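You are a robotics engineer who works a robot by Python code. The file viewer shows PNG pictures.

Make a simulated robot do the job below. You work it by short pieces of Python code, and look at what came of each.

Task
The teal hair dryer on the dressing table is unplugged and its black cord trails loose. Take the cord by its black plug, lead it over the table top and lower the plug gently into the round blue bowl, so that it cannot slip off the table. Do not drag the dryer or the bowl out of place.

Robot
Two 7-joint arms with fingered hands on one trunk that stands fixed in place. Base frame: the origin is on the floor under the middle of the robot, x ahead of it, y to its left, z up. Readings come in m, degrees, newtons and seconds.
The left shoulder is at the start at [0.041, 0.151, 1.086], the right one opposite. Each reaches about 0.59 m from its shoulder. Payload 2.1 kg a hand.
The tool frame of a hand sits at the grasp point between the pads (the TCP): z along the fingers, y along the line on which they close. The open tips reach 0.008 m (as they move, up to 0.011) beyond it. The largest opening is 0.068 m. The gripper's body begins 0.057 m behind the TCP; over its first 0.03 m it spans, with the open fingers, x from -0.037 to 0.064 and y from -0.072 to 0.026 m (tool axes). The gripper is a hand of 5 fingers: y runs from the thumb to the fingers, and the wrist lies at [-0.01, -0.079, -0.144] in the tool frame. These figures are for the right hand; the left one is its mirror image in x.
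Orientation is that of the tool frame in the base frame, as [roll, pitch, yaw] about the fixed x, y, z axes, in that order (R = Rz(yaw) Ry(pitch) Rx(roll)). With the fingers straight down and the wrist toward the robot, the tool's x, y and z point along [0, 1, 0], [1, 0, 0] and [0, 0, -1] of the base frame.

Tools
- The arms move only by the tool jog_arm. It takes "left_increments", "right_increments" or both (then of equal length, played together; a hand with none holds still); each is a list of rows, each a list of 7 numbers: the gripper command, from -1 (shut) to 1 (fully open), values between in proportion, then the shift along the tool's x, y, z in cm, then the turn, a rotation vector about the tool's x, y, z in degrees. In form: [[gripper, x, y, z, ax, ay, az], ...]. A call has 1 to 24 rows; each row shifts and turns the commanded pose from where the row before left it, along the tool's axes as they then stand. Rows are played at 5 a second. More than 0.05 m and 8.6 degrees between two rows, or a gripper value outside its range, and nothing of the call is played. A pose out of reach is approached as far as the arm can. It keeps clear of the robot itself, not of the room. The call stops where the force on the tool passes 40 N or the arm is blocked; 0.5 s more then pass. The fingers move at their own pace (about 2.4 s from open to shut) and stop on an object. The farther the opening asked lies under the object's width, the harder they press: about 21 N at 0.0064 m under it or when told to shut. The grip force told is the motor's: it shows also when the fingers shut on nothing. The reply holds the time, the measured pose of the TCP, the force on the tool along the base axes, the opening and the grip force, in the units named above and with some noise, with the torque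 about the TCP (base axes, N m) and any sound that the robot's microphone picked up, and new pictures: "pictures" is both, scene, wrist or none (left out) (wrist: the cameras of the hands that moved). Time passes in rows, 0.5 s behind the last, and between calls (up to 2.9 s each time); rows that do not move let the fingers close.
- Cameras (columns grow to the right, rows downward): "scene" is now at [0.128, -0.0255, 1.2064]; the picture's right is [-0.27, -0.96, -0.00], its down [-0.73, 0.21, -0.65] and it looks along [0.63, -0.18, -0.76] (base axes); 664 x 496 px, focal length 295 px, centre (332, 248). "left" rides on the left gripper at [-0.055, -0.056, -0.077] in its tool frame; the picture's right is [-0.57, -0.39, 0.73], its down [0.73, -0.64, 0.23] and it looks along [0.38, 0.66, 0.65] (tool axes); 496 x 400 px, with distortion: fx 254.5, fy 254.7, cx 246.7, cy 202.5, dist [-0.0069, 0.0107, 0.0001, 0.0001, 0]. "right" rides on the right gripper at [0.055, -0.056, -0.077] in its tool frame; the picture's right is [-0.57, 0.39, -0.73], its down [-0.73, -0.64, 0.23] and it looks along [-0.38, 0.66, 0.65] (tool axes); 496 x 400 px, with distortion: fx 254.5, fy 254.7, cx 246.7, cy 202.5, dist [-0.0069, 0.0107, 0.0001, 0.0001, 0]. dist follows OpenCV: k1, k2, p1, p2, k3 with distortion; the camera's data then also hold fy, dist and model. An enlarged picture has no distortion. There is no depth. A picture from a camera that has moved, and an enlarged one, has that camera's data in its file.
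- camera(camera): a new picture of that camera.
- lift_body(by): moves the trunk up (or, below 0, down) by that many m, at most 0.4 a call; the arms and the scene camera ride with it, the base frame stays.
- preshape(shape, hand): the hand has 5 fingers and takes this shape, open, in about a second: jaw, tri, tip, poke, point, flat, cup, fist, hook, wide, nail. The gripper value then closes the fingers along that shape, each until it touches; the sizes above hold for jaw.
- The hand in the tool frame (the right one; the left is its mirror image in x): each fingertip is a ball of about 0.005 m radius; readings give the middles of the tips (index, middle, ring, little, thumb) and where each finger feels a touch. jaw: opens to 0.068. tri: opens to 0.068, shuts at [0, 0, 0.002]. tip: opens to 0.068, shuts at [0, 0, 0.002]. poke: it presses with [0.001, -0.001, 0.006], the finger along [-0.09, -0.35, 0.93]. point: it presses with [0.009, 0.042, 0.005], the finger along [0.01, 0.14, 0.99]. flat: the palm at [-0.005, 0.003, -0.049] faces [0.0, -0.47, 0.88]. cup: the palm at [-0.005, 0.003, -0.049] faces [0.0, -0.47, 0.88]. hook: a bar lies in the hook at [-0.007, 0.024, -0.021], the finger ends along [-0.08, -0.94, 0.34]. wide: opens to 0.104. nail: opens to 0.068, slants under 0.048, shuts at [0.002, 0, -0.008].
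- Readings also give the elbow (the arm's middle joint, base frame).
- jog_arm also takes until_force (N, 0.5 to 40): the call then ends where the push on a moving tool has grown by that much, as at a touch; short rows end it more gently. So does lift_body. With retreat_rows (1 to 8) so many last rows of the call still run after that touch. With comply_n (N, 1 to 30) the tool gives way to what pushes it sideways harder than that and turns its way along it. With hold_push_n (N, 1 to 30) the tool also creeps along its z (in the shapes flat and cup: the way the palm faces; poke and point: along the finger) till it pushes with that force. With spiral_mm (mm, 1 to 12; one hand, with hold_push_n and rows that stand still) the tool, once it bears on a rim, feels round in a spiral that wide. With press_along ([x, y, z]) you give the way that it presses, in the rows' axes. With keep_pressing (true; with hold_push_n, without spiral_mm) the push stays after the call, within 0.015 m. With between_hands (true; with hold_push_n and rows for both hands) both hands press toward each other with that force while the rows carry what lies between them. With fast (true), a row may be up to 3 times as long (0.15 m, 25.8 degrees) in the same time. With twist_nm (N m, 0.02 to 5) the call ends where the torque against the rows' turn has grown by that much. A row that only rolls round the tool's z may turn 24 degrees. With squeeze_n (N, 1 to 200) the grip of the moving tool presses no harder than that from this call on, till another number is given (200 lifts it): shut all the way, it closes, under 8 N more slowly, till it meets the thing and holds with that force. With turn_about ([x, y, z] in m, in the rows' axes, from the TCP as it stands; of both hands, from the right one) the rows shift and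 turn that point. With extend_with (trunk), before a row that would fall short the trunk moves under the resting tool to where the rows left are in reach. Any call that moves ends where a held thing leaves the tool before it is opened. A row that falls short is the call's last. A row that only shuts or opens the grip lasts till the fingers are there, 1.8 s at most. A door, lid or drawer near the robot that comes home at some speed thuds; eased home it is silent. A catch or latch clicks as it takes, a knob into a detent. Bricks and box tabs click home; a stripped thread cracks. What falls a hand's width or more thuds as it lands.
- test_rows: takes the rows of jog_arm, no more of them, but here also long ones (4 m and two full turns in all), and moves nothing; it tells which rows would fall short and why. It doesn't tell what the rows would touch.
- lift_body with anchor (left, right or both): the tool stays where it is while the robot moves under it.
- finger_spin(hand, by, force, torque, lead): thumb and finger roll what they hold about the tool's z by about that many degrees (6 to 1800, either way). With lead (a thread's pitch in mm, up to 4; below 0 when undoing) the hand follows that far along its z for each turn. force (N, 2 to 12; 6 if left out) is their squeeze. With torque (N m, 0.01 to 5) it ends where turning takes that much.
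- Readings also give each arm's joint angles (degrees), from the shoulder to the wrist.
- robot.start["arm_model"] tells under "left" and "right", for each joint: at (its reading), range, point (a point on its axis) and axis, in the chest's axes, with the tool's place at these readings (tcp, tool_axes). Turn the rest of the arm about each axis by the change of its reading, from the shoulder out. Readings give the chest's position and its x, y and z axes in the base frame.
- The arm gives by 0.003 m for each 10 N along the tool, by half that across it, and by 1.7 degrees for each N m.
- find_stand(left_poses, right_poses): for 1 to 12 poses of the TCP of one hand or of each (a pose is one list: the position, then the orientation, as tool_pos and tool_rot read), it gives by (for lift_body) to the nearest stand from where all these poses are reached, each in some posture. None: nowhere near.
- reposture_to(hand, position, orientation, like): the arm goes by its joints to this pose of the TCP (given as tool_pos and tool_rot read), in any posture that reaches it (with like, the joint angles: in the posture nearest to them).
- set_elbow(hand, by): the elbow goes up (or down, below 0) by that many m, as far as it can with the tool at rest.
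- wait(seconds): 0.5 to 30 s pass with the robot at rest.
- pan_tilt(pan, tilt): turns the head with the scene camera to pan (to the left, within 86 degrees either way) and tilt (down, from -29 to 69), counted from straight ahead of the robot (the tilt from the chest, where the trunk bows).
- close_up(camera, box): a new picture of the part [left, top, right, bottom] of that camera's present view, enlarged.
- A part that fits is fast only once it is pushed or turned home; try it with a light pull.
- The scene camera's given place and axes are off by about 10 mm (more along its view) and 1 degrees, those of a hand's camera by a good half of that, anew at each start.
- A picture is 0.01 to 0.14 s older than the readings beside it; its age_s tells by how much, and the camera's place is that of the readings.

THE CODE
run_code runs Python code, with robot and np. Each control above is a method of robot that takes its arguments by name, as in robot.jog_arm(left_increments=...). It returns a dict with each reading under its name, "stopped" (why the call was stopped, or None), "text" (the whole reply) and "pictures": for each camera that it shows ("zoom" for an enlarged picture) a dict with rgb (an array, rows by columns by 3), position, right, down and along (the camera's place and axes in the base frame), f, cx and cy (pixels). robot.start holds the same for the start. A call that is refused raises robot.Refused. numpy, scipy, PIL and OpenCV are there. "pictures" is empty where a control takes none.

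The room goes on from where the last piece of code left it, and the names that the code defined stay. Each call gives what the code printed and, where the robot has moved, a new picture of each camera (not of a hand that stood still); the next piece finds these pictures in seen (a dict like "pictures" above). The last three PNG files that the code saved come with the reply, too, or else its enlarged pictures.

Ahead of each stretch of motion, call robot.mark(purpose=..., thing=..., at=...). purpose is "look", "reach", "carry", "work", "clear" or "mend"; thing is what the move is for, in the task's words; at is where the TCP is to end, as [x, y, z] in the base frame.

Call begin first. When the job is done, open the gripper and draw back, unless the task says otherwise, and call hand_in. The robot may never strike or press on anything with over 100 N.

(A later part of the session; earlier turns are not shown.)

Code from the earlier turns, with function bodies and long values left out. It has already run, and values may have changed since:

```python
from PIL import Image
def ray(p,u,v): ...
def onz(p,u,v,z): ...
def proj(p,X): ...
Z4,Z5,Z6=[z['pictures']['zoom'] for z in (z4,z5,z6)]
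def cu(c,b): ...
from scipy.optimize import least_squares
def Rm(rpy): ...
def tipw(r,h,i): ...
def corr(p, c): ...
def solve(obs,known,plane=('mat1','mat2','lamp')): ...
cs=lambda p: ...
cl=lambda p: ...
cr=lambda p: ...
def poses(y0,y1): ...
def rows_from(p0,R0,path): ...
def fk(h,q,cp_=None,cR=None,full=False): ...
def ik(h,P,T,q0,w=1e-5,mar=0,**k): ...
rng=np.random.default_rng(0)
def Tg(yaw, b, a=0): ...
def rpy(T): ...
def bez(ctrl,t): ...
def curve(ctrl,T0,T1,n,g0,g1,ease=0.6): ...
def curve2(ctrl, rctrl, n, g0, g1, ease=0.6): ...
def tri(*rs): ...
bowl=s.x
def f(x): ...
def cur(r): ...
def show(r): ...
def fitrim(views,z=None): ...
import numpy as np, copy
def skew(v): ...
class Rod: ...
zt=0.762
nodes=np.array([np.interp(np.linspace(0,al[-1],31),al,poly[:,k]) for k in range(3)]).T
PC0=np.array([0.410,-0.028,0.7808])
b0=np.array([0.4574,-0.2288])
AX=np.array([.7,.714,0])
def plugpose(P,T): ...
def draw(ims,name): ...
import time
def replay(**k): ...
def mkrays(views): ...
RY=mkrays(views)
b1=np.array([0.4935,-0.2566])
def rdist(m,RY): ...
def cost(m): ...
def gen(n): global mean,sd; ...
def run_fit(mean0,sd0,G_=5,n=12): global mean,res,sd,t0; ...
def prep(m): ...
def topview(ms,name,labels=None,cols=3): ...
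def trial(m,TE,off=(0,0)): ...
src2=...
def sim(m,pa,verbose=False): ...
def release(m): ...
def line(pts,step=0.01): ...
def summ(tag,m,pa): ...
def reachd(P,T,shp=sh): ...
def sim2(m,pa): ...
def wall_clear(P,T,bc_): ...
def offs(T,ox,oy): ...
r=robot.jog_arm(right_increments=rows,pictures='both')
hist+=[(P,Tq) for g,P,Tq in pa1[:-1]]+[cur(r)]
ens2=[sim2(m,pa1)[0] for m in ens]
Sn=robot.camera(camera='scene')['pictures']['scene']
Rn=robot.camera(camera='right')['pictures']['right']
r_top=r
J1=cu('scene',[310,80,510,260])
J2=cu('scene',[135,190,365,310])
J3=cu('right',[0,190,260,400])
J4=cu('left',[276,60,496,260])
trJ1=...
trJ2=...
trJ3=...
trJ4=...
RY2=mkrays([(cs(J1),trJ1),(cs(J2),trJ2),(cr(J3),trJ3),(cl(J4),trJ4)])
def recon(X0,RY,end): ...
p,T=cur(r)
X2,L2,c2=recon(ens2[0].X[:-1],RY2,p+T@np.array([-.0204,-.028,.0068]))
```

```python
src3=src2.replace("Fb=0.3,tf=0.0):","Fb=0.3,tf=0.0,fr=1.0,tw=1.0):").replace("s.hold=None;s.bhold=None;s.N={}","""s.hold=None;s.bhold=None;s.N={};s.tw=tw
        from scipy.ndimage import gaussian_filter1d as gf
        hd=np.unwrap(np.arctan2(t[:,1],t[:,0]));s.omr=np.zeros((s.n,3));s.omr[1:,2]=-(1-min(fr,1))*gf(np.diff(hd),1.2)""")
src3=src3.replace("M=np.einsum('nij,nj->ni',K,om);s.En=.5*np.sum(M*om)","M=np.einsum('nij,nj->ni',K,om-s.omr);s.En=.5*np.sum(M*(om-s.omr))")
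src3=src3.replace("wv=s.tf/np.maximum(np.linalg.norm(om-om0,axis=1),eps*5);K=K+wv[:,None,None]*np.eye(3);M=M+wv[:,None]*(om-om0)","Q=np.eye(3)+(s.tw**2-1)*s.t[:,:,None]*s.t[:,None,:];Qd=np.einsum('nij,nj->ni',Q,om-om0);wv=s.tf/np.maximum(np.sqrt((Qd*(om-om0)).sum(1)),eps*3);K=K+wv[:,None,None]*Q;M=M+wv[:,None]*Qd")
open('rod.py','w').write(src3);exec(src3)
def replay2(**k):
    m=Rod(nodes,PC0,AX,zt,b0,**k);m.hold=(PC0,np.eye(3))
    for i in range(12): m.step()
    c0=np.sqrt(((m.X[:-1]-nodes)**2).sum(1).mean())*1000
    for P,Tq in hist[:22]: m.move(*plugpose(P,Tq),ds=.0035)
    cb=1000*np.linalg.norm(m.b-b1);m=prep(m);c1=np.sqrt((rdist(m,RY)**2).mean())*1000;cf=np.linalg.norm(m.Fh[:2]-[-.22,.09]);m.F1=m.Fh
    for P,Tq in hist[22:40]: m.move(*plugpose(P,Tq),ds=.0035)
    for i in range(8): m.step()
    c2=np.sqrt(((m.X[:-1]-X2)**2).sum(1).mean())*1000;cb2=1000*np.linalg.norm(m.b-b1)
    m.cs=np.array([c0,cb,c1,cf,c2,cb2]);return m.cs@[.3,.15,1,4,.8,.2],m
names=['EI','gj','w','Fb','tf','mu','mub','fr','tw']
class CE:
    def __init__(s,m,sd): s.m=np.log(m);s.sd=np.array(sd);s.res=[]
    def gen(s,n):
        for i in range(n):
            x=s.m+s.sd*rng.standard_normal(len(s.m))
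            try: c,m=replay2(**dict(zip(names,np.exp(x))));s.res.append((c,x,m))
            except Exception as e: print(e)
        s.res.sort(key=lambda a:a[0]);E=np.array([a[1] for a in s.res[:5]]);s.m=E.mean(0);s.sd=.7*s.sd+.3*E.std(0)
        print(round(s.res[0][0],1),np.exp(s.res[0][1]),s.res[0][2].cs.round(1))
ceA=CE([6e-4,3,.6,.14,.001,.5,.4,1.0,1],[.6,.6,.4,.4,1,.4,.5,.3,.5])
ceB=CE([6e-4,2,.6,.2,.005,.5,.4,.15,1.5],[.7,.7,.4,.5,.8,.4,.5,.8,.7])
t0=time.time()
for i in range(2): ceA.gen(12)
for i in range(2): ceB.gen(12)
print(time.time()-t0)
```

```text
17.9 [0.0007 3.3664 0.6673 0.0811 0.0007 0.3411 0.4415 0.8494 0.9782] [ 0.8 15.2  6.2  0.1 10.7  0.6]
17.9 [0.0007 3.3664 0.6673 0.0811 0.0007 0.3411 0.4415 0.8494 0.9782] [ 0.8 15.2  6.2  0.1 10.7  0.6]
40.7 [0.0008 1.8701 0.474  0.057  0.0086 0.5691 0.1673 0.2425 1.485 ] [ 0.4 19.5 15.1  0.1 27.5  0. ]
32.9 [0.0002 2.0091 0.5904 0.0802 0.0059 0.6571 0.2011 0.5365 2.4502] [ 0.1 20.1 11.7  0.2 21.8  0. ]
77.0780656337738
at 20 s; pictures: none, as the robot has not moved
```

```python
for i in range(4): ceA.gen(11)
for c,x,m in ceA.res[:5]: print(round(c,1),np.exp(x),m.cs.round(1),m.F1.round(2),m.Fh.round(2))
ens3=[a[2] for a in ceA.res[:3]]
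draw([(cs(Sn),ens3[0]),(cr(Rn),ens3[0])],'fit.png')
```

```text
17.9 [0.0007 3.3664 0.6673 0.0811 0.0007 0.3411 0.4415 0.8494 0.9782] [ 0.8 15.2  6.2  0.1 10.7  0.6]
17.6 [0.0006 4.0637 0.6119 0.1023 0.0004 0.4269 0.3416 0.8842 1.3081] [ 0.7 16.8  6.3  0.1 10.   0. ]
17.6 [0.0006 4.0637 0.6119 0.1023 0.0004 0.4269 0.3416 0.8842 1.3081] [ 0.7 16.8  6.3  0.1 10.   0. ]
17.6 [0.0006 4.0637 0.6119 0.1023 0.0004 0.4269 0.3416 0.8842 1.3081] [ 0.7 16.8  6.3  0.1 10.   0. ]
17.6 [0.0006 4.0637 0.6119 0.1023 0.0004 0.4269 0.3416 0.8842 1.3081] [ 0.7 16.8  6.3  0.1 10.   0. ] [-0.08  0.06 -0.48] [ 0.04  0.17 -0.71]
17.9 [0.0007 3.3664 0.6673 0.0811 0.0007 0.3411 0.4415 0.8494 0.9782] [ 0.8 15.2  6.2  0.1 10.7  0.6] [-0.1   0.09 -0.48] [ 0.05  0.19 -0.75]
18.2 [0.0006 3.4843 0.5507 0.0993 0.0008 0.6484 0.4293 0.9352 1.4102] [ 0.5 16.1  6.5  0.1 10.8  0. ] [-0.08  0.06 -0.46] [ 0.05  0.17 -0.69]
18.3 [0.0006 4.5791 0.6246 0.0778 0.0011 0.4557 0.5459 0.7298 1.2748] [ 0.9 15.1  6.7  0.1 10.6  0.1] [-0.08  0.08 -0.49] [ 0.04  0.18 -0.72]
18.4 [0.0006 4.8403 0.6496 0.1018 0.0006 0.5405 0.306  0.8589 1.6358] [ 0.7 14.6  6.3  0.1 11.3  0. ] [-0.08  0.06 -0.49] [ 0.05  0.18 -0.74]
at 20 s; pictures: fit.png
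```

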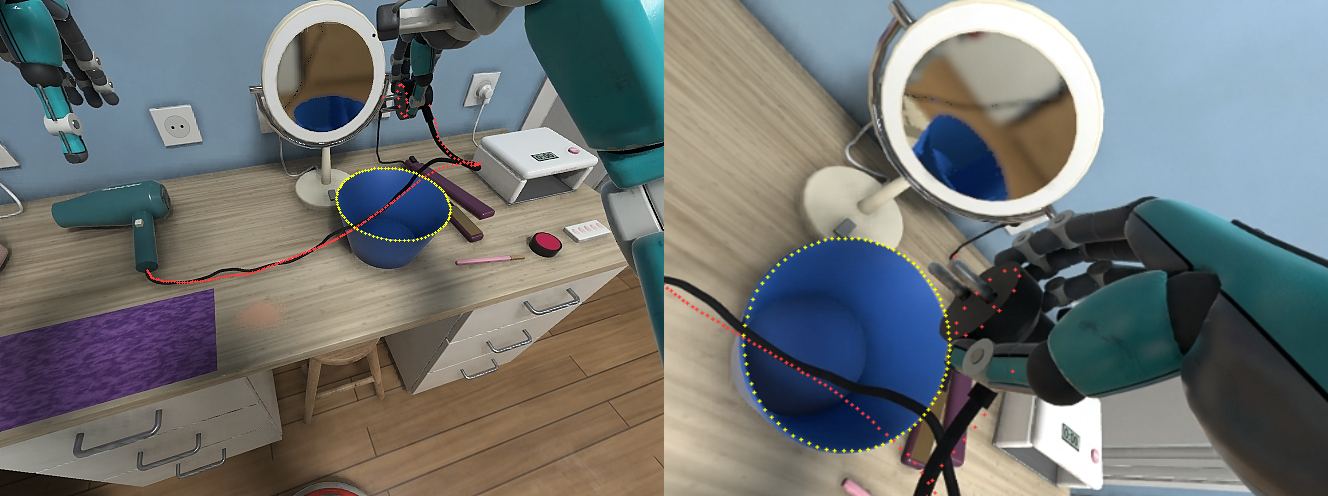

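```python
pT,TT=cur(r_top)
def fingerclear(m,P,T):
    # distance of the cord (past the first 5 cm) to the fingers
    q=(m.pts()[:m.nc-20]-P)@T
    F=np.array([[x,.022+.3*min(-z,.03),z] for x in(.004,-.008,-.018,-.028) for z in(0,-.015,-.03,-.045,-.06)])
    d=np.linalg.norm(q[:,None]-F[None],axis=2).min(1);k=d.argmin();return round(d[k]-.01,3),q[k].round(3)
outs=[];labs=[];plansB={}
for nm,T1,TE,o in [('a',Tg(105,0,-10),Tg(95,6,-3),(.016,.022)),('b',Tg(125,-3,-10),Tg(110,2,-4),(.012,.022)),('c',Tg(135,-8,-10),Tg(125,-3,-5),(.008,.022))]:
    w1=np.r_[b1+offs(TE,*o),.95]
    pa2,_=curve2([pT,[.47,-.215,1.10],[.505,-.23,1.06],w1],[TT,T1,T1,TE],14,-1,-1,ease=.6);plansB[nm]=pa2
    print(nm,w1,round(reachd(w1,TE),3),robot.test_rows(right_increments=rows_from(pT,TT,pa2))['text'].split('\n')[0][:200])
    for m in ens3:
        h,log=sim2(m,pa2);fc=[fingerclear(h,w1,TE)];tp=[log[:,6].max()];pp=w1
        for z in (.90,.86,.82,.79):
            pn=np.r_[w1[:2],z];h,log=sim2(h,line([(pp,TE),(pn,TE)]));pp=pn;fc.append(fingerclear(h,pn,TE));tp.append(log[:,6].max())
        print('  ',np.round(tp,2),(h.b-b0).round(3),*[f'{a} {b}' for a,b in fc]);outs.append(h);labs.append(nm)
topview(outs,'top.png',labs)
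```

```text
a [ 0.5139 -0.2388  0.95  ] 0.406 every row is in reach
   [ 0.01  0.06  0.05 -0.02 -0.03] [ 0.028 -0.035] 0.031 [-0.02   0.003  0.037] 0.005 [-0.008  0.02   0.015] -0.006 [ 0.003  0.029 -0.012] -0.004 [ 0.006  0.029 -0.04 ] -0.004 [ 0.006  0.026 -0.063]
   [0.04 0.1  0.1  0.02 0.04] [ 0.025 -0.039] 0.031 [-0.025 -0.     0.035] 0.004 [-0.008  0.02   0.014] -0.007 [ 0.003  0.028 -0.012] -0.005 [ 0.007  0.028 -0.042] 0.001 [ 0.005  0.022 -0.065]
   [ 0.03  0.1   0.1  -0.02 -0.  ] [ 0.025 -0.035] 0.032 [-0.021  0.003  0.037] 0.005 [-0.009  0.02   0.015] -0.005 [ 0.002  0.029 -0.011] -0.005 [ 0.006  0.029 -0.04 ] -0.003 [ 0.006  0.025 -0.064]
b [ 0.51   -0.2378  0.95  ] 0.411 every row is in reach
   [ 0.    0.05  0.04  0.   -0.03] [ 0.033 -0.03 ] 0.029 [-0.031  0.006  0.036] 0.004 [-0.028  0.021  0.014] -0.004 [-0.025  0.027 -0.01 ] -0.004 [-0.025  0.028 -0.034] -0.006 [-0.019  0.035 -0.058]
   [0.03 0.07 0.08 0.   0.  ] [ 0.026 -0.036] 0.03 [-0.032  0.007  0.037] 0.004 [-0.03   0.02   0.014] -0.004 [-0.027  0.026 -0.01 ] -0.003 [-0.02   0.035 -0.04 ] -0.008 [-0.019  0.03  -0.062]
   [ 0.02  0.07  0.07 -0.   -0.03] [ 0.03  -0.031] 0.03 [-0.032  0.005  0.036] 0.005 [-0.028  0.02   0.014] -0.004 [-0.026  0.026 -0.009] -0.004 [-0.026  0.026 -0.033] -0.008 [-0.018  0.033 -0.059]
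c [ 0.507  -0.2374  0.95  ] 0.415 every row is in reach
   [ 0.    0.    0.03  0.   -0.03] [ 0.033 -0.031] 0.034 [-0.043  0.006  0.038] 0.014 [-0.044  0.025  0.017] 0.01 [-0.045  0.034 -0.008] 0.01 [-0.048  0.034 -0.035] 0.011 [-0.047  0.038 -0.06 ]
   [ 0.01  0.05  0.09  0.03 -0.01] [ 0.031 -0.033] 0.035 [-0.044  0.008  0.04 ] 0.014 [-0.045  0.024  0.017] 0.009 [-0.045  0.033 -0.009] 0.009 [-0.044  0.039 -0.039] 0.009 [-0.046  0.036 -0.062]
   [ 0.    0.04  0.09  0.02 -0.06] [ 0.033 -0.031] 0.034 [-0.042  0.006  0.039] 0.013 [-0.043  0.024  0.017] 0.007 [-0.043  0.032 -0.008] 0.008 [-0.045  0.034 -0.036] 0.009 [-0.046  0.037 -0.06 ]
at 20 s; pictures: scene, top.png
```

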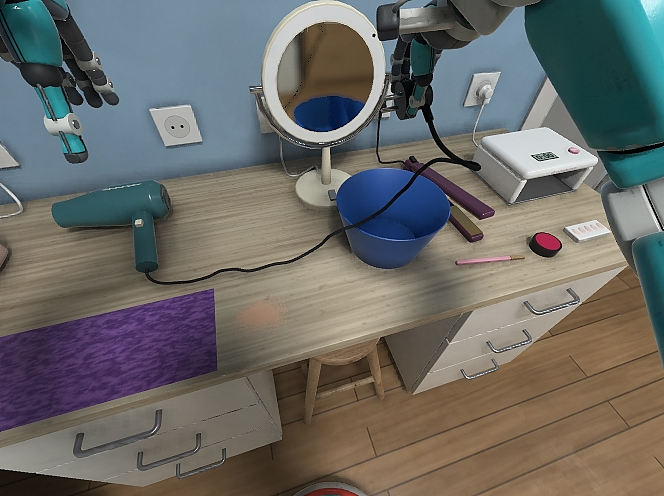

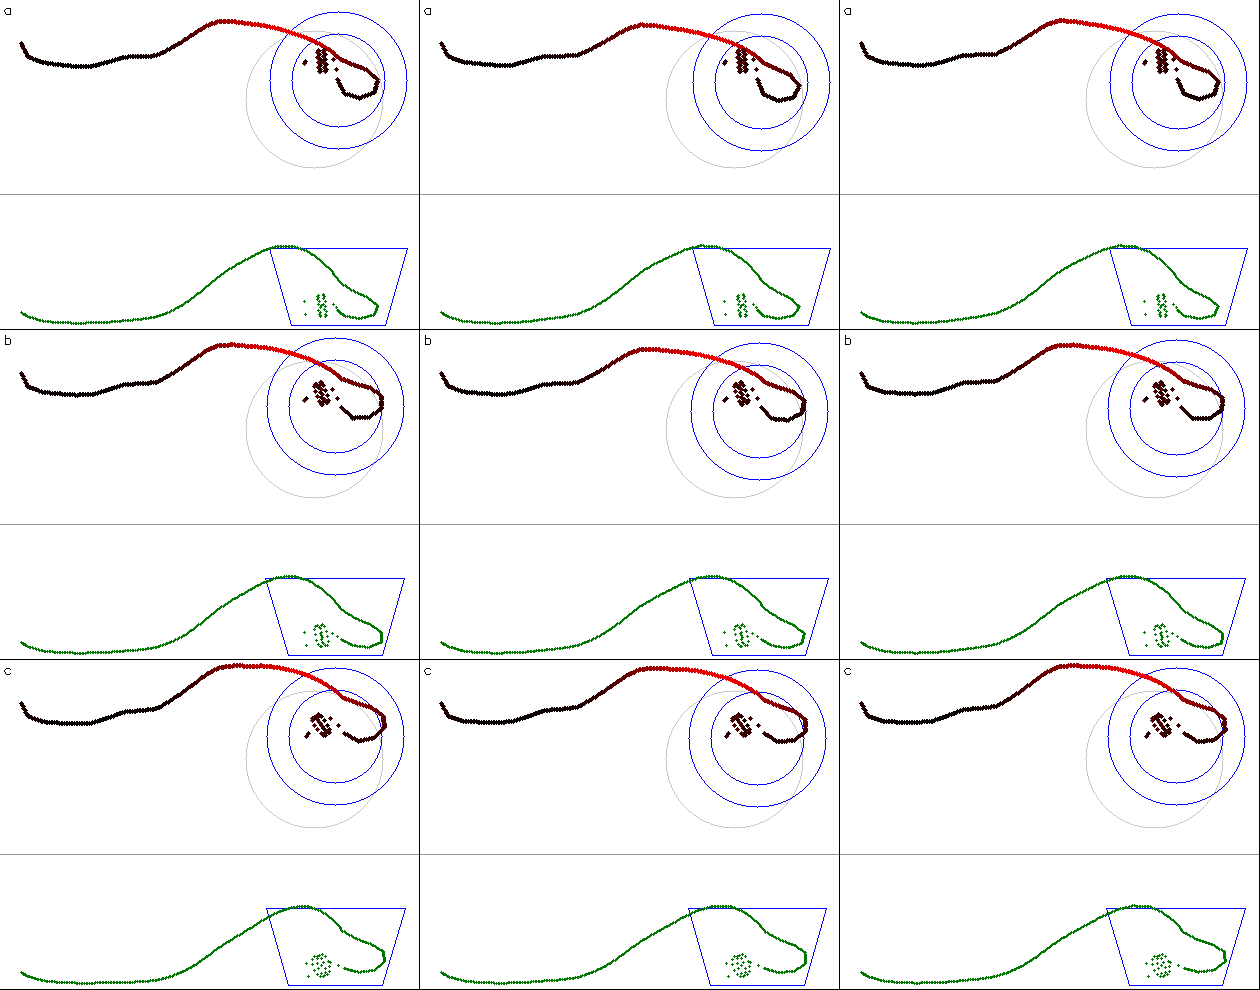

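```python
TE=Tg(125,-2,-5);w1=np.r_[b1+offs(TE,.008,.022),.95]
pa2,_=curve2([pT,[.47,-.215,1.09],[.505,-.232,1.05],w1],[TT,Tg(120,-5,-10),Tg(128,-6,-9),TE],16,-1,-1,ease=.6)
for m in ens3:
    h,log=sim2(m,pa2);print(log[:,6].max().round(2),(h.b-b1).round(3))
rows=rows_from(pT,TT,pa2);a=np.array(rows);tx=robot.test_rows(right_increments=rows)['text'].split('\n')[0];print(tx,np.linalg.norm(a[:,4:],axis=1).max())
assert tx.startswith('every')
robot.mark(purpose='carry',thing='black plug',at=[float(w1[0]),float(w1[1]),0.79])
r=robot.jog_arm(right_increments=rows,pictures='both');show(r)
hist+=[(P,Tq) for g,P,Tq in pa2[:-1]]+[cur(r)]
ens4=[sim2(m,pa2)[0] for m in ens3]
def snap():
    return [robot.camera(camera=c)['pictures'][c] for c in ('scene','left','right')]
Sn,Ln_,Rn=snap();K1=cu('scene',[250,130,480,300])
draw([(cs(K1),ens4[0]),(cl(Ln_),ens4[0])],'fit.png')
```

```text
0.0 [ 0. -0.]
0.01 [ 0.001 -0.001]
0.0 [ 0. -0.]
every row is in reach 4.964661939261931
time_s: 23.5
right_tool_pos: [0.5095, -0.2378, 0.9525]
right_tool_rot: [175.1, 2.0, 124.6]
right_contact_force: [0.2, 1.2, 0.0]
right_torque: [0.03, -0.04, -0.01]
right_gripper_width: 0.0279
right_gripper_force: 12.2
right_shape: jaw
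right_fingertips: [[0.0033, 0.0194, 0.0016], [-0.0066, 0.0203, 0.0032], [-0.0184, 0.0149, -0.0001], [-0.0275, 0.0157, -0.0078], [0.0003, -0.0208, 0.002]]
right_touch: [[0.0035, 0.0183, 0.0035], [-0.0065, 0.0178, 0.0028], [-0.0175, 0.0114, 0.0007], -, [-0.0001, -0.0183, 0.0024]]
right_joint angles: [82.0, 31.9, -39.5, 36.0, 73.7, -70.5, -43.3]
right_elbow: [0.2346, -0.2539, 1.0605]
right joints allow a turn about the tool's z of: [110.0, 0.0]
at 24 s; pictures: scene, right, fit.png
```

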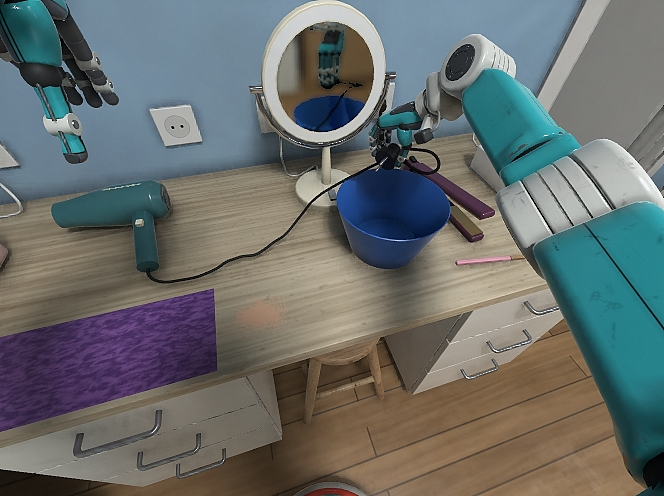

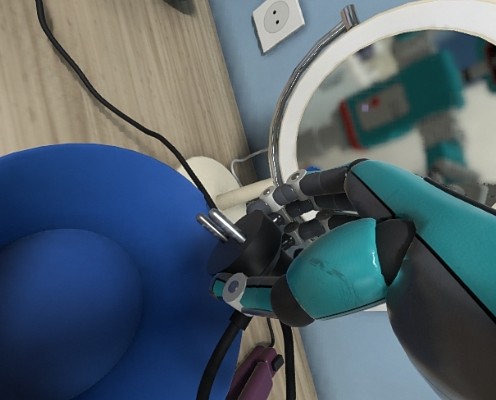

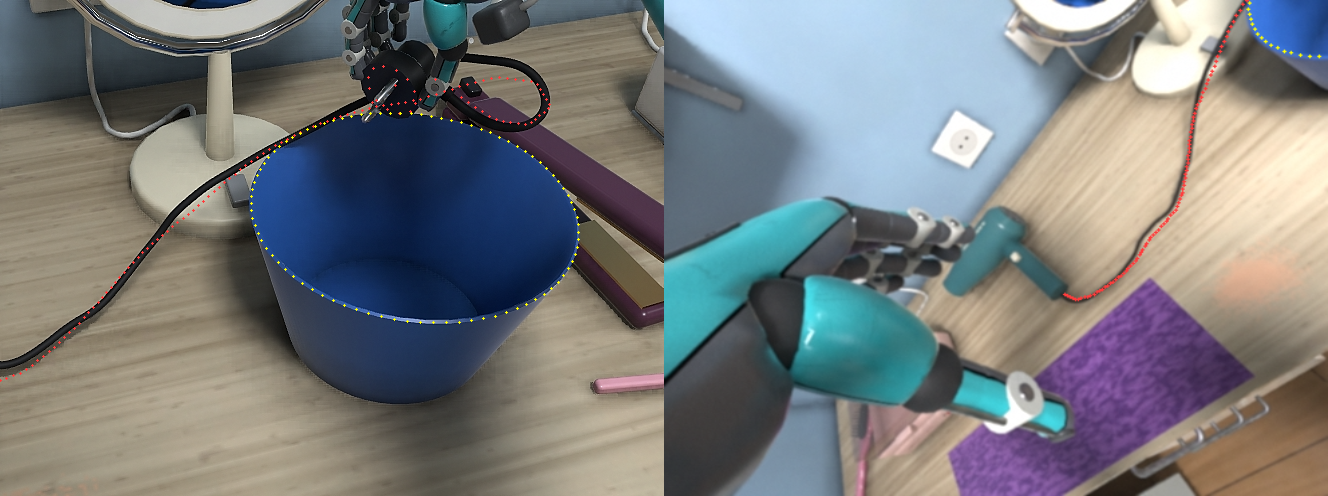

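```python
m=ens4[0];print([ (round(np.linalg.norm(x[:2]-b1),3),round(x[2],3)) for x in m.X[16:]])
r=robot.lift_body(by=-0.10,until_force=4);show(r);print(r['chest position'],r['chest axes'],r['left_tool_pos'])
hist+=[cur(r)]
ens5=[sim2(m,[(0,*cur(r))])[0] for m in ens4]
Sn,Ln_,Rn=snap();K2=cu('scene',[250,90,480,260])
Image.fromarray(K2['rgb']).save('k2.png')
draw([(cs(K2),ens5[0]),(cl(Ln_),ens5[0])],'fit.png')
```

```text
[(np.float64(0.143), np.float64(0.831)), (np.float64(0.128), np.float64(0.846)), (np.float64(0.115), np.float64(0.861)), (np.float64(0.1), np.float64(0.874)), (np.float64(0.085), np.float64(0.886)), (np.float64(0.07), np.float64(0.897)), (np.float64(0.056), np.float64(0.907)), (np.float64(0.045), np.float64(0.916)), (np.float64(0.051), np.float64(0.925)), (np.float64(0.067), np.float64(0.931)), (np.float64(0.079), np.float64(0.933)), (np.float64(0.074), np.float64(0.931)), (np.float64(0.056), np.float64(0.93)), (np.float64(0.034), np.float64(0.936)), (np.float64(0.015), np.float64(0.945)), (np.float64(0.022), np.float64(0.95))]
time_s: 30.2
right_tool_pos: [0.5071, -0.238, 0.8516]
right_tool_rot: [175.1, 2.0, 124.5]
right_contact_force: [-0.1, -0.3, -1.0]
right_torque: [-0.02, 0.03, -0.01]
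right_gripper_width: 0.0278
right_gripper_force: 11.6
right_shape: jaw
right_fingertips: [[0.0033, 0.0194, 0.0016], [-0.0073, 0.0214, 0.0032], [-0.0186, 0.0153, 0.0005], [-0.0275, 0.0157, -0.0078], [0.0003, -0.0208, 0.002]]
right_touch: [[0.0035, 0.0188, 0.0028], [-0.0062, 0.0184, 0.003], [-0.0183, 0.0106, -0.0009], -, [-0.0002, -0.0186, 0.0021]]
right_joint angles: [75.2, 30.6, -18.9, 49.5, 57.8, -79.0, -40.0]
right_elbow: [0.2391, -0.2552, 0.9336]
[0.0394, -0.0003, 0.9886] [[0.988, 0.0001, -0.1546], [0.0, 1.0, 0.0007], [0.1546, -0.0007, 0.988]] [0.3514, 0.0592, 1.0183]
at 30 s; pictures: scene, right, left, k2.png, fit.png
```

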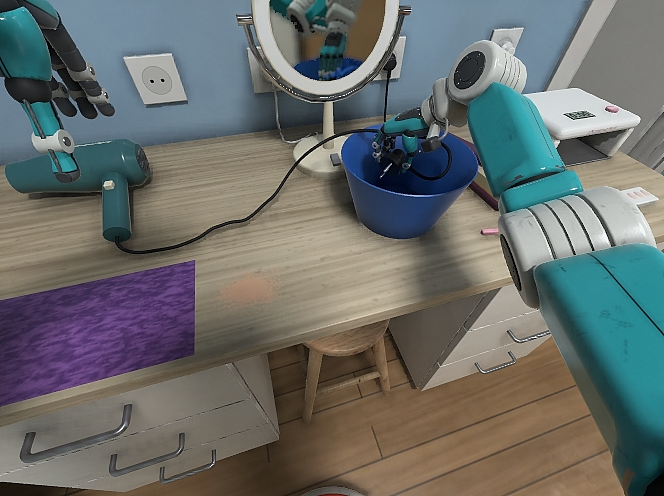

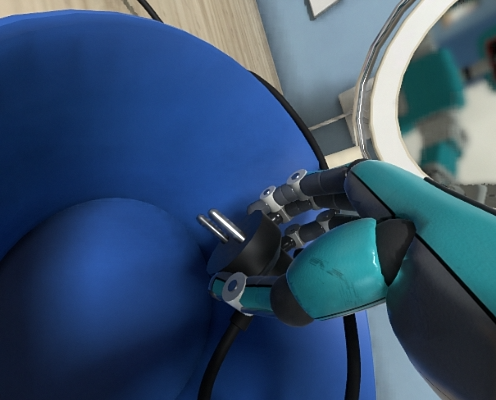

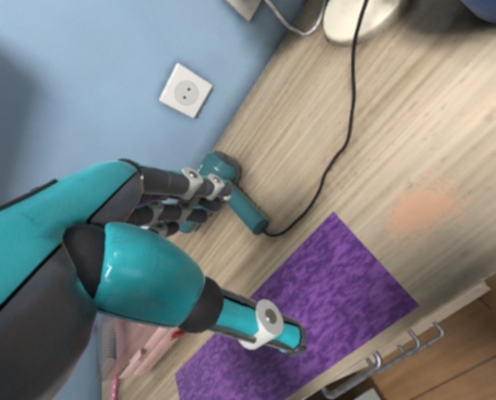

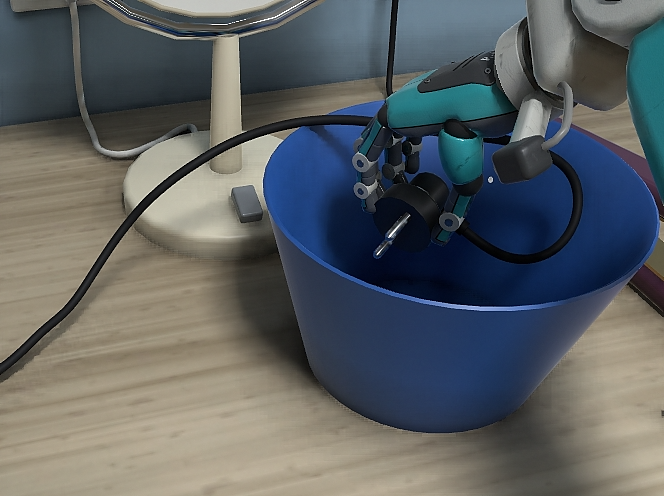

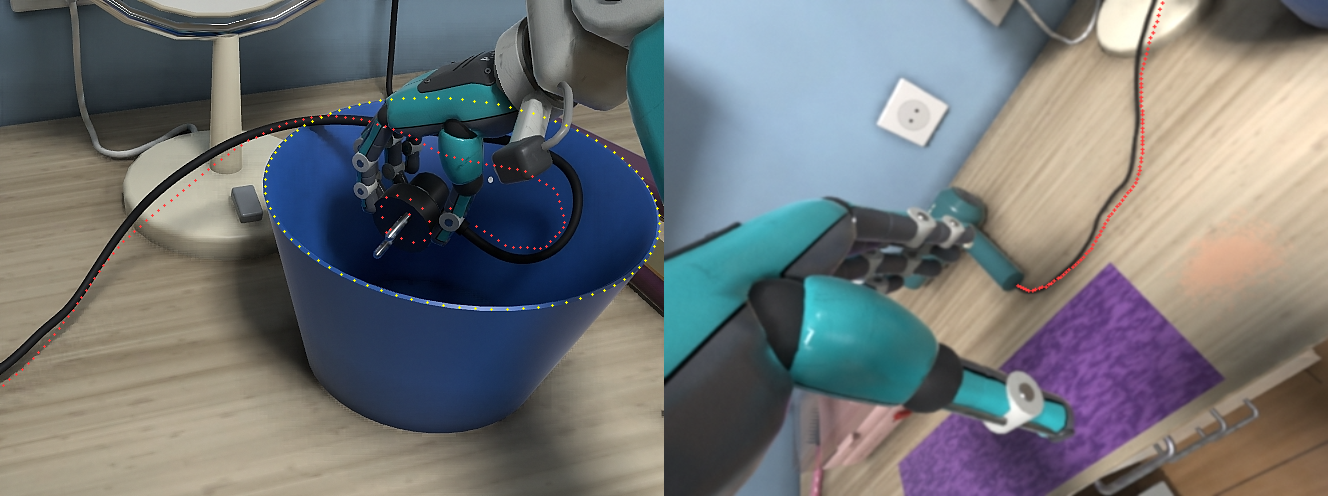

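```python
p,T=cur(r)
rimK2=[(263,180),(272,152),(300,127),(275,225),(320,262),(390,291),(480,308),(560,303),(620,279),(655,240),(650,195),(615,157)]
print(fitrim([(cs(K2),rimK2)],bowl[2]))
cam=np.array([.055,-.056,-.085])
for yaw,b,a,o in [(118,4,-2,(.010,.018)),(115,6,-2,(.012,.016)),(120,5,-2,(.012,.016)),(120,8,-2,(.016,.014))]:
    TE=Tg(yaw,b,a);w3=np.r_[b1+offs(TE,*o),.783]
    pa=curve([p,w3],T,TE,6,-1,-1,ease=0)
    print(yaw,b,a,w3,wall_clear(w3,TE,b1).round(3),'cam r',np.linalg.norm((w3+TE@cam)[:2]-b1).round(3),robot.test_rows(right_increments=rows_from(p,T,pa))['text'].split('\n')[0][:140])
    for m in ens5[:2]: summ('  ',m,curve([p,w3+[0,0,.005]],T,TE,6,-1,-1,ease=0))
```

```text
(array([ 0.4938, -0.2551,  0.8386,  0.0985]), np.float64(0.0016534382238558715))
118 4 -2 [ 0.5047 -0.2393  0.783 ] [ 0.022  0.028  0.034  0.042 -0.002  0.007  0.007  0.017  0.012  0.011
  0.048  0.024] cam r 0.072 every row is in reach
   tip -0.0 maxdb 0.046 held db [ 0.026 -0.034] Fh [ 0.07  0.18 -0.23] | db [ 0.026 -0.033] plug [0.015 0.039 0.028] F [-0.02  0.12 -0.65] tip -0.02 E 0.006
   tip 0.02 maxdb 0.047 held db [ 0.022 -0.037] Fh [ 0.05  0.2  -0.22] | db [ 0.021 -0.032] plug [0.018 0.037 0.029] F [-0.    0.08 -0.67] tip -0.03 E 0.007
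115 6 -2 [ 0.5029 -0.239   0.783 ] [ 0.019  0.026  0.035  0.043 -0.003  0.007  0.009  0.019  0.013  0.013
  0.045  0.023] cam r 0.072 every row is in reach
   tip -0.01 maxdb 0.046 held db [ 0.023 -0.034] Fh [ 0.08  0.17 -0.24] | db [ 0.023 -0.033] plug [0.018 0.039 0.027] F [-0.01  0.11 -0.65] tip -0.0 E 0.006
   tip 0.02 maxdb 0.047 held db [ 0.016 -0.038] Fh [ 0.06  0.19 -0.23] | db [ 0.015 -0.033] plug [0.023 0.038 0.029] F [ 0.    0.08 -0.67] tip -0.0 E 0.007
120 5 -2 [ 0.5013 -0.2382  0.783 ] [ 0.02   0.026  0.036  0.044 -0.004  0.006  0.007  0.018  0.013  0.013
  0.045  0.023] cam r 0.073 every row is in reach
   tip -0.0 maxdb 0.046 held db [ 0.026 -0.033] Fh [ 0.07  0.18 -0.24] | db [ 0.026 -0.033] plug [0.012 0.039 0.028] F [-0.02  0.11 -0.65] tip -0.03 E 0.006
   tip 0.02 maxdb 0.047 held db [ 0.021 -0.037] Fh [ 0.06  0.2  -0.22] | db [ 0.021 -0.033] plug [0.016 0.038 0.028] F [-0.    0.08 -0.67] tip -0.04 E 0.007
120 8 -2 [ 0.4976 -0.2358  0.783 ] [ 0.018  0.024  0.038  0.044 -0.005  0.005  0.009  0.019  0.014  0.016
  0.041  0.02 ] cam r 0.074 every row is in reach
   tip 0.01 maxdb 0.046 held db [ 0.025 -0.033] Fh [ 0.08  0.16 -0.24] | db [ 0.025 -0.032] plug [0.012 0.039 0.026] F [-0.02  0.11 -0.65] tip -0.02 E 0.007
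   tip 0.02 maxdb 0.047 held db [ 0.018 -0.036] Fh [ 0.06  0.18 -0.22] | db [ 0.017 -0.033] plug [0.017 0.039 0.028] F [-0.    0.08 -0.67] tip -0.02 E 0.007
at 30 s; pictures: scene
```

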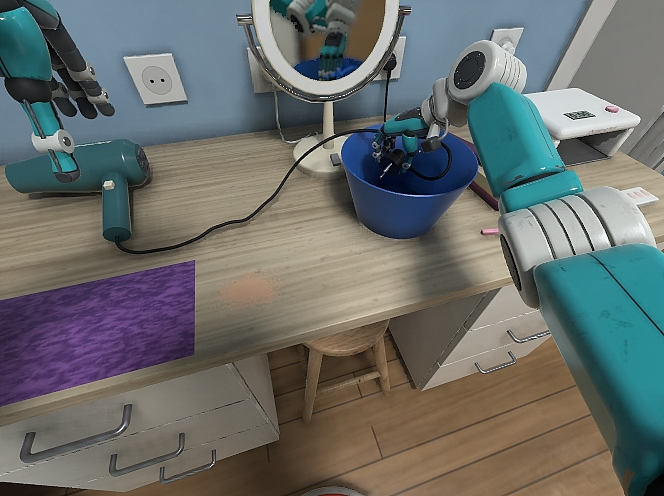

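```python
TE=Tg(120,9,-2);w3=np.r_[b1+offs(TE,.019,.013),.797]
pa=curve([p,w3+[0,0,.02],w3],T,TE,12,-1,-1,ease=0.3)+[(-1,w3-[0,0,.0012*i],TE) for i in range(1,13)]
rows=rows_from(p,T,pa);tx=robot.test_rows(right_increments=rows)['text'].split('\n')[0];assert tx.startswith('every'),tx
robot.mark(purpose='carry',thing='black plug',at=[float(w3[0]),float(w3[1]),0.787])
r=robot.jog_arm(right_increments=rows,until_force=2,pictures='both');show(r);print(r['stopped'])
K3=cu('scene',[290,90,490,250])
```

```text
time_s: 34.3
right_tool_pos: [0.4965, -0.232, 0.798]
right_tool_rot: [177.9, -8.7, 120.4]
right_contact_force: [0.7, 0.2, 12.5]
right_torque: [0.02, -0.05, 0.0]
right_gripper_width: 0.0235
right_gripper_force: 5.2
right_shape: jaw
right_fingertips: [[0.0033, 0.0162, 0.0016], [-0.0079, 0.0175, 0.0015], [-0.0171, 0.0149, -0.0004], [-0.0286, 0.0121, -0.0079], [0.0032, -0.0156, 0.0015]]
right_touch: [[0.0026, 0.0141, 0.0048], [-0.0069, 0.0172, 0.0081], [-0.0195, 0.0119, 0.002], -, [0.0016, -0.0135, 0.0041]]
right_joint angles: [73.5, 27.6, -17.0, 35.7, 59.9, -75.9, -42.0]
right_elbow: [0.2435, -0.2474, 0.9251]
right joints allow a turn about the tool's z of: [100.0, 0.0]
stopped in row 18 (right hand): the force on the tool changed by as much as was asked; the commanded pose now lies on the row's line, as far along as the tool got
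stopped in row 18 (right hand): the force on the tool changed by as much as was asked; the commanded pose now lies on the row's line, as far along as the tool got
at 34 s; pictures: scene, right, 184_zoom.png
```

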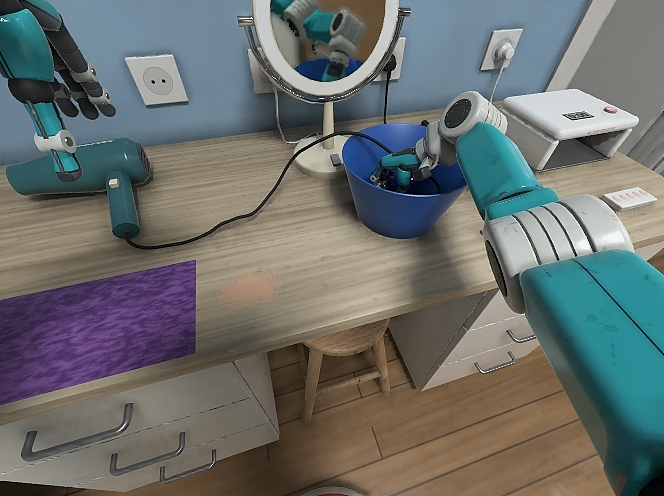

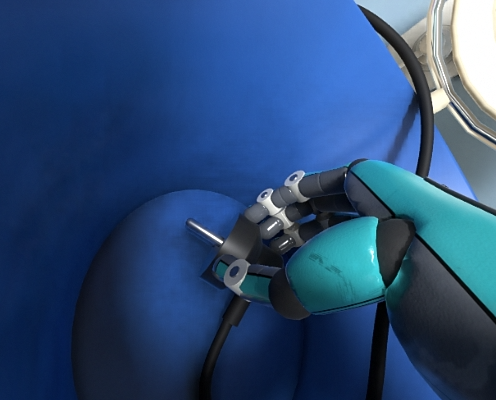

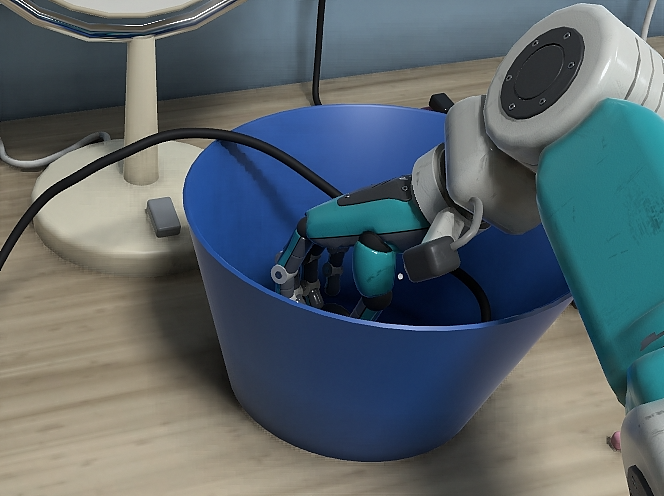

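```python
r_bot=r
M1=cu('scene',[0,120,200,270])
M2=cu('left',[150,120,350,280])
M3=cu('right',[150,170,330,340])
```

```text
at 34 s; pictures: 186_zoom.png, 187_zoom.png, 188_zoom.png
```

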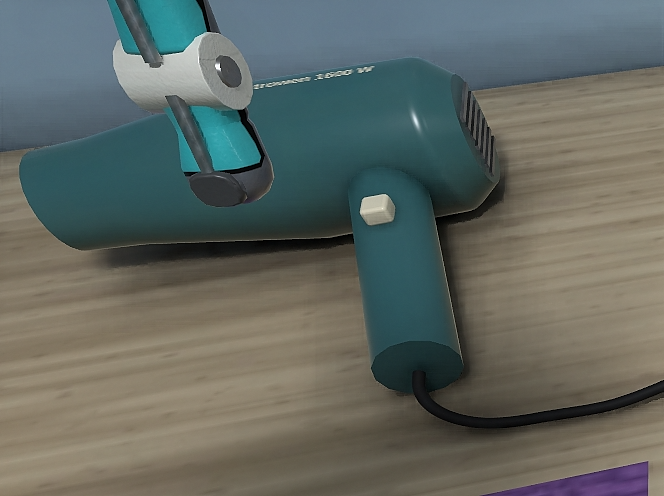

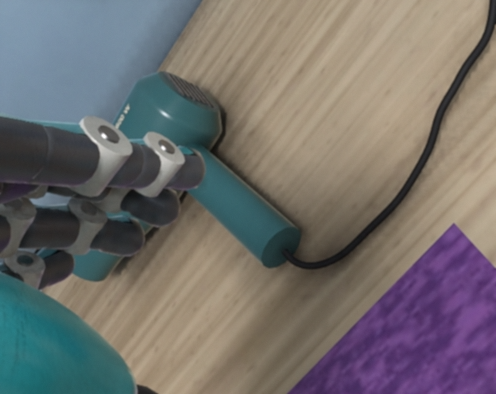

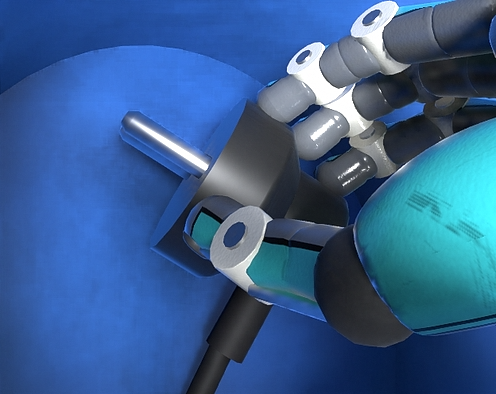

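```python
def dry(pic,pts): return np.array([onz(cs(pic),u,v,z) for (u,v),z in zip(pts,(.782,.812,.835,.762))])
d0=dry(Z6,[(352,319),(328,181),(333,71),(547,374)]);d1=dry(M1,[(419,375),(376,204),(374,68),(648,461)])
print(d0,d1,d1-d0,sep='\n')
for d in (d0,d1): v=d[0]-d[1];print(np.degrees(np.arctan2(v[1],v[0])))
rimK3=[(183,195),(197,158),(250,122),(320,105),(390,105),(195,237),(240,278),(300,306),(380,326),(460,329),(520,317),(565,296)]
print(fitrim([(cs(K3),rimK3)],bowl[2]))
```

```text
[[0.5373 0.189  0.782 ]
 [0.6363 0.2006 0.812 ]
 [0.7281 0.1975 0.835 ]
 [0.4766 0.0809 0.762 ]]
[[0.5417 0.1756 0.782 ]
 [0.642  0.195  0.812 ]
 [0.7398 0.2004 0.835 ]
 [0.4768 0.0808 0.762 ]]
[[ 0.0044 -0.0134  0.    ]
 [ 0.0057 -0.0056  0.    ]
 [ 0.0117  0.0029  0.    ]
 [ 0.0003 -0.0001  0.    ]]
-173.35279331184586
-169.0606651459947
(array([ 0.4931, -0.2562,  0.87  ,  0.0989]), np.float64(0.000741384624380198))
at 34 s; pictures: none, as the robot has not moved
```

```python
p,T=cur(r)
pa=[(0.3,p,T),(0.3,p+[0,0,.004],T),(0.3,p+[0,0,.012],T),(0.3,p+[-.001,0,.023],T),(0.3,p+[-.003,0,.033],T)]
robot.mark(purpose='clear',thing='black plug',at=[float(v) for v in pa[-1][1]])
r=robot.jog_arm(right_increments=rows_from(p,T,pa),pictures='both');show(r)
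K4=cu('scene',[290,90,490,250])
```

```text
time_s: 38.0
right_tool_pos: [0.4941, -0.233, 0.8249]
right_tool_rot: [177.9, -8.9, 120.6]
right_contact_force: [0.0, 1.0, -0.1]
right_torque: [-0.04, 0.0, 0.03]
right_gripper_width: 0.0446
right_gripper_force: 0.1
right_shape: jaw
right_fingertips: [[0.0039, 0.0271, 0.0028], [-0.0066, 0.0276, 0.0027], [-0.0177, 0.0267, 0.0004], [-0.0281, 0.0278, -0.0081], [0.0003, -0.0268, 0.0022]]
right_joint angles: [73.1, 29.8, -16.6, 44.6, 59.8, -81.3, -35.9]
right_elbow: [0.2368, -0.25, 0.926]
right joints allow a turn about the tool's z of: [110.0, -10.0]
at 38 s; pictures: scene, right, 190_zoom.png
```

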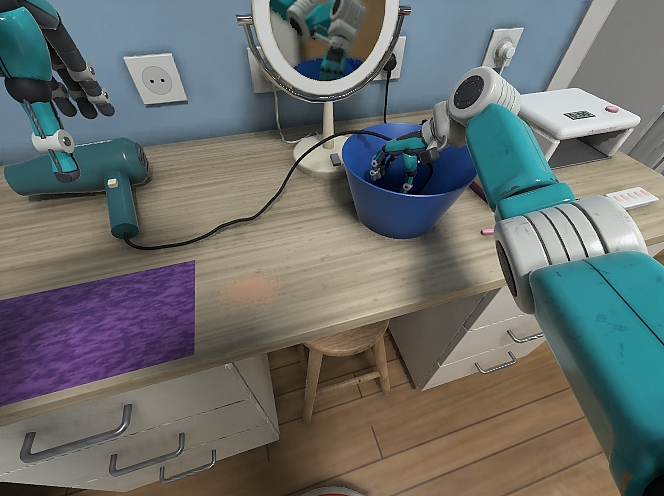

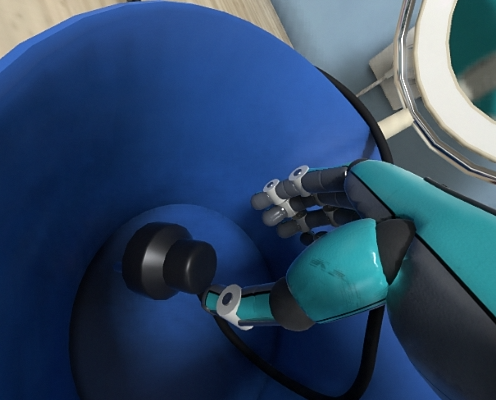

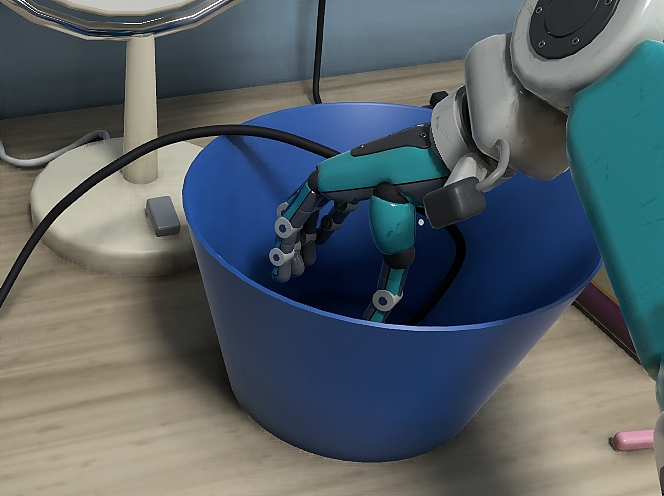

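```python
p,T=cur(r)
b1=np.array([0.4935,-0.2563])
phi=np.radians(156);u=np.array([np.cos(phi),np.sin(phi),0])
TR=Tg(66,0,-15)
RP=np.r_[b1,0.857]+0.0934*u+0.010*TR[:,0]-0.002*TR[:,2]
print(RP,TR[:,2]@u)
pts=np.array([[0,-.025,.002],[0,-.03,-.02],[0,-.035,-.045],[.004,.025,.003],[-.018,.025,0],[-.028,.025,-.008],[.055,-.056,-.075],[0,-.072,-.075]])
def shell(P,T):
    w=P+pts@T.T;q=np.c_[np.linalg.norm(w[:,:2]-b1,axis=1),w[:,2]];a=np.array([.067,.767]);ab=np.array([.098,.874])-a
    return np.linalg.norm(q-(a+np.clip((q-a)@ab/(ab@ab),0,1)[:,None]*ab),axis=1)
paR,Ln=curve2([p,p+[-.01,.003,.085],RP-0.075*TR[:,2],RP],[T,Tg(100,5,-3),Tg(66,0,-12),TR],18,0.3,0.1,ease=.5)
for g,P,Tq in paR: print(P,shell(P,Tq).round(3))
rows=rows_from(p,T,paR);a=np.array(rows);print(np.linalg.norm(a[:,4:],axis=1).max())
END=RP+np.r_[b0-b1,0]
print(robot.test_rows(right_increments=rows_from(p,T,paR+[(-1,END,TR),(0,END-.04*TR[:,2],TR),(1,[.34,-.24,1.0],Tg(85,0,-5))]))['text'])
```

```text
[ 0.4118 -0.209   0.8589] -0.25881904510252085
[ 0.4934 -0.2328  0.8302] [0.057 0.062 0.066 0.039 0.047 0.048 0.041 0.044]
[ 0.4921 -0.2324  0.8369] [0.057 0.061 0.065 0.042 0.05  0.052 0.045 0.046]
[ 0.4901 -0.2318  0.8446] [0.056 0.06  0.064 0.045 0.055 0.057 0.051 0.05 ]
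[ 0.4872 -0.2309  0.853 ] [0.054 0.058 0.061 0.049 0.061 0.064 0.057 0.055]
[ 0.4833 -0.2296  0.862 ] [0.051 0.054 0.059 0.053 0.067 0.072 0.065 0.06 ]
[ 0.4781 -0.228   0.871 ] [0.048 0.05  0.058 0.057 0.075 0.082 0.073 0.067]
[ 0.4717 -0.226   0.8798] [0.042 0.045 0.058 0.06  0.081 0.092 0.081 0.074]
[ 0.4641 -0.2236  0.8879] [0.036 0.042 0.059 0.062 0.084 0.094 0.09  0.082]
[ 0.4552 -0.2208  0.8948] [0.029 0.041 0.062 0.062 0.08  0.086 0.098 0.09 ]
[ 0.4453 -0.2178  0.9   ] [0.025 0.042 0.065 0.06  0.073 0.077 0.105 0.098]
[ 0.4348 -0.2145  0.9026] [0.023 0.044 0.069 0.055 0.064 0.068 0.111 0.106]
[ 0.4243 -0.2114  0.9016] [0.022 0.045 0.07  0.048 0.054 0.058 0.115 0.111]
[ 0.4158 -0.209   0.8961] [0.022 0.044 0.069 0.039 0.043 0.047 0.115 0.112]
[ 0.4111 -0.2078  0.8876] [0.022 0.041 0.065 0.031 0.034 0.037 0.111 0.11 ]
[ 0.4095 -0.2076  0.8788] [0.023 0.037 0.059 0.026 0.028 0.029 0.105 0.106]
[ 0.4097 -0.2079  0.8709] [0.025 0.034 0.054 0.024 0.026 0.025 0.1   0.101]
[ 0.4106 -0.2084  0.8642] [0.025 0.032 0.049 0.024 0.025 0.023 0.096 0.097]
[ 0.4118 -0.209   0.8589] [0.026 0.031 0.046 0.023 0.024 0.023 0.092 0.094]
5.101061668515803
every row is in reach
right fingertips at the last pose, as now bent (base frame): [[0.366, -0.239, 1.0], [0.365, -0.25, 1.0], [0.364, -0.26, 1.003], [0.363, -0.27, 1.011], [0.312, -0.238, 0.996]]
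at 38 s; pictures: scene
```

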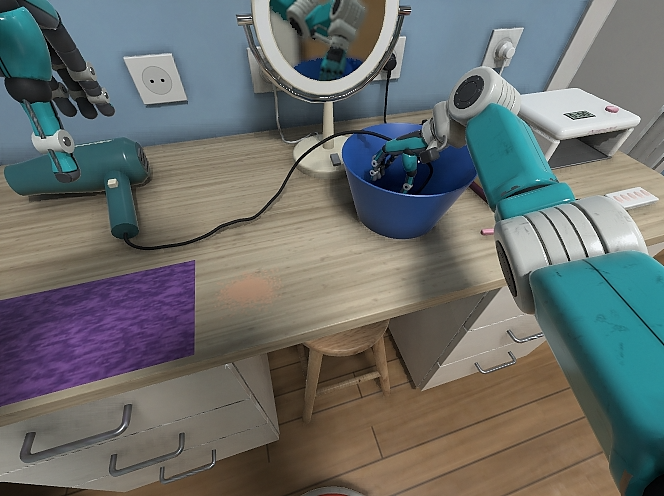

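```python
robot.mark(purpose='mend',thing='round blue bowl',at=[float(v) for v in RP])
r=robot.jog_arm(right_increments=rows,pictures='both');show(r)
K5=cu('scene',[290,90,490,250])
Rn=robot.camera(camera='right')['pictures']['right']
class B_: 
    def __init__(s,b): s.b=b
    def pts(s): return np.zeros((0,3))
draw([(cs(K5),B_(b1)),(cr(Rn),B_(b1))],'fit.png')
```

```text
time_s: 42.8
right_tool_pos: [0.411, -0.2093, 0.8585]
right_tool_rot: [165.4, -0.2, 65.8]
right_contact_force: [0.2, -0.2, -0.5]
right_torque: [0.02, -0.05, -0.01]
right_gripper_width: 0.038
right_gripper_force: 0.1
right_shape: jaw
right_fingertips: [[0.0034, 0.0239, 0.0032], [-0.0068, 0.0227, 0.003], [-0.0186, 0.0241, -0.0003], [-0.0281, 0.0251, -0.0084], [-0.0003, -0.0246, 0.002]]
right_joint angles: [44.5, 38.4, -21.4, 123.0, 13.0, -103.4, 48.7]
right_elbow: [0.1756, -0.2791, 0.859]
right joints allow a turn about the tool's z of: [20.0, -230.0]
at 43 s; pictures: scene, right, fit.png
```

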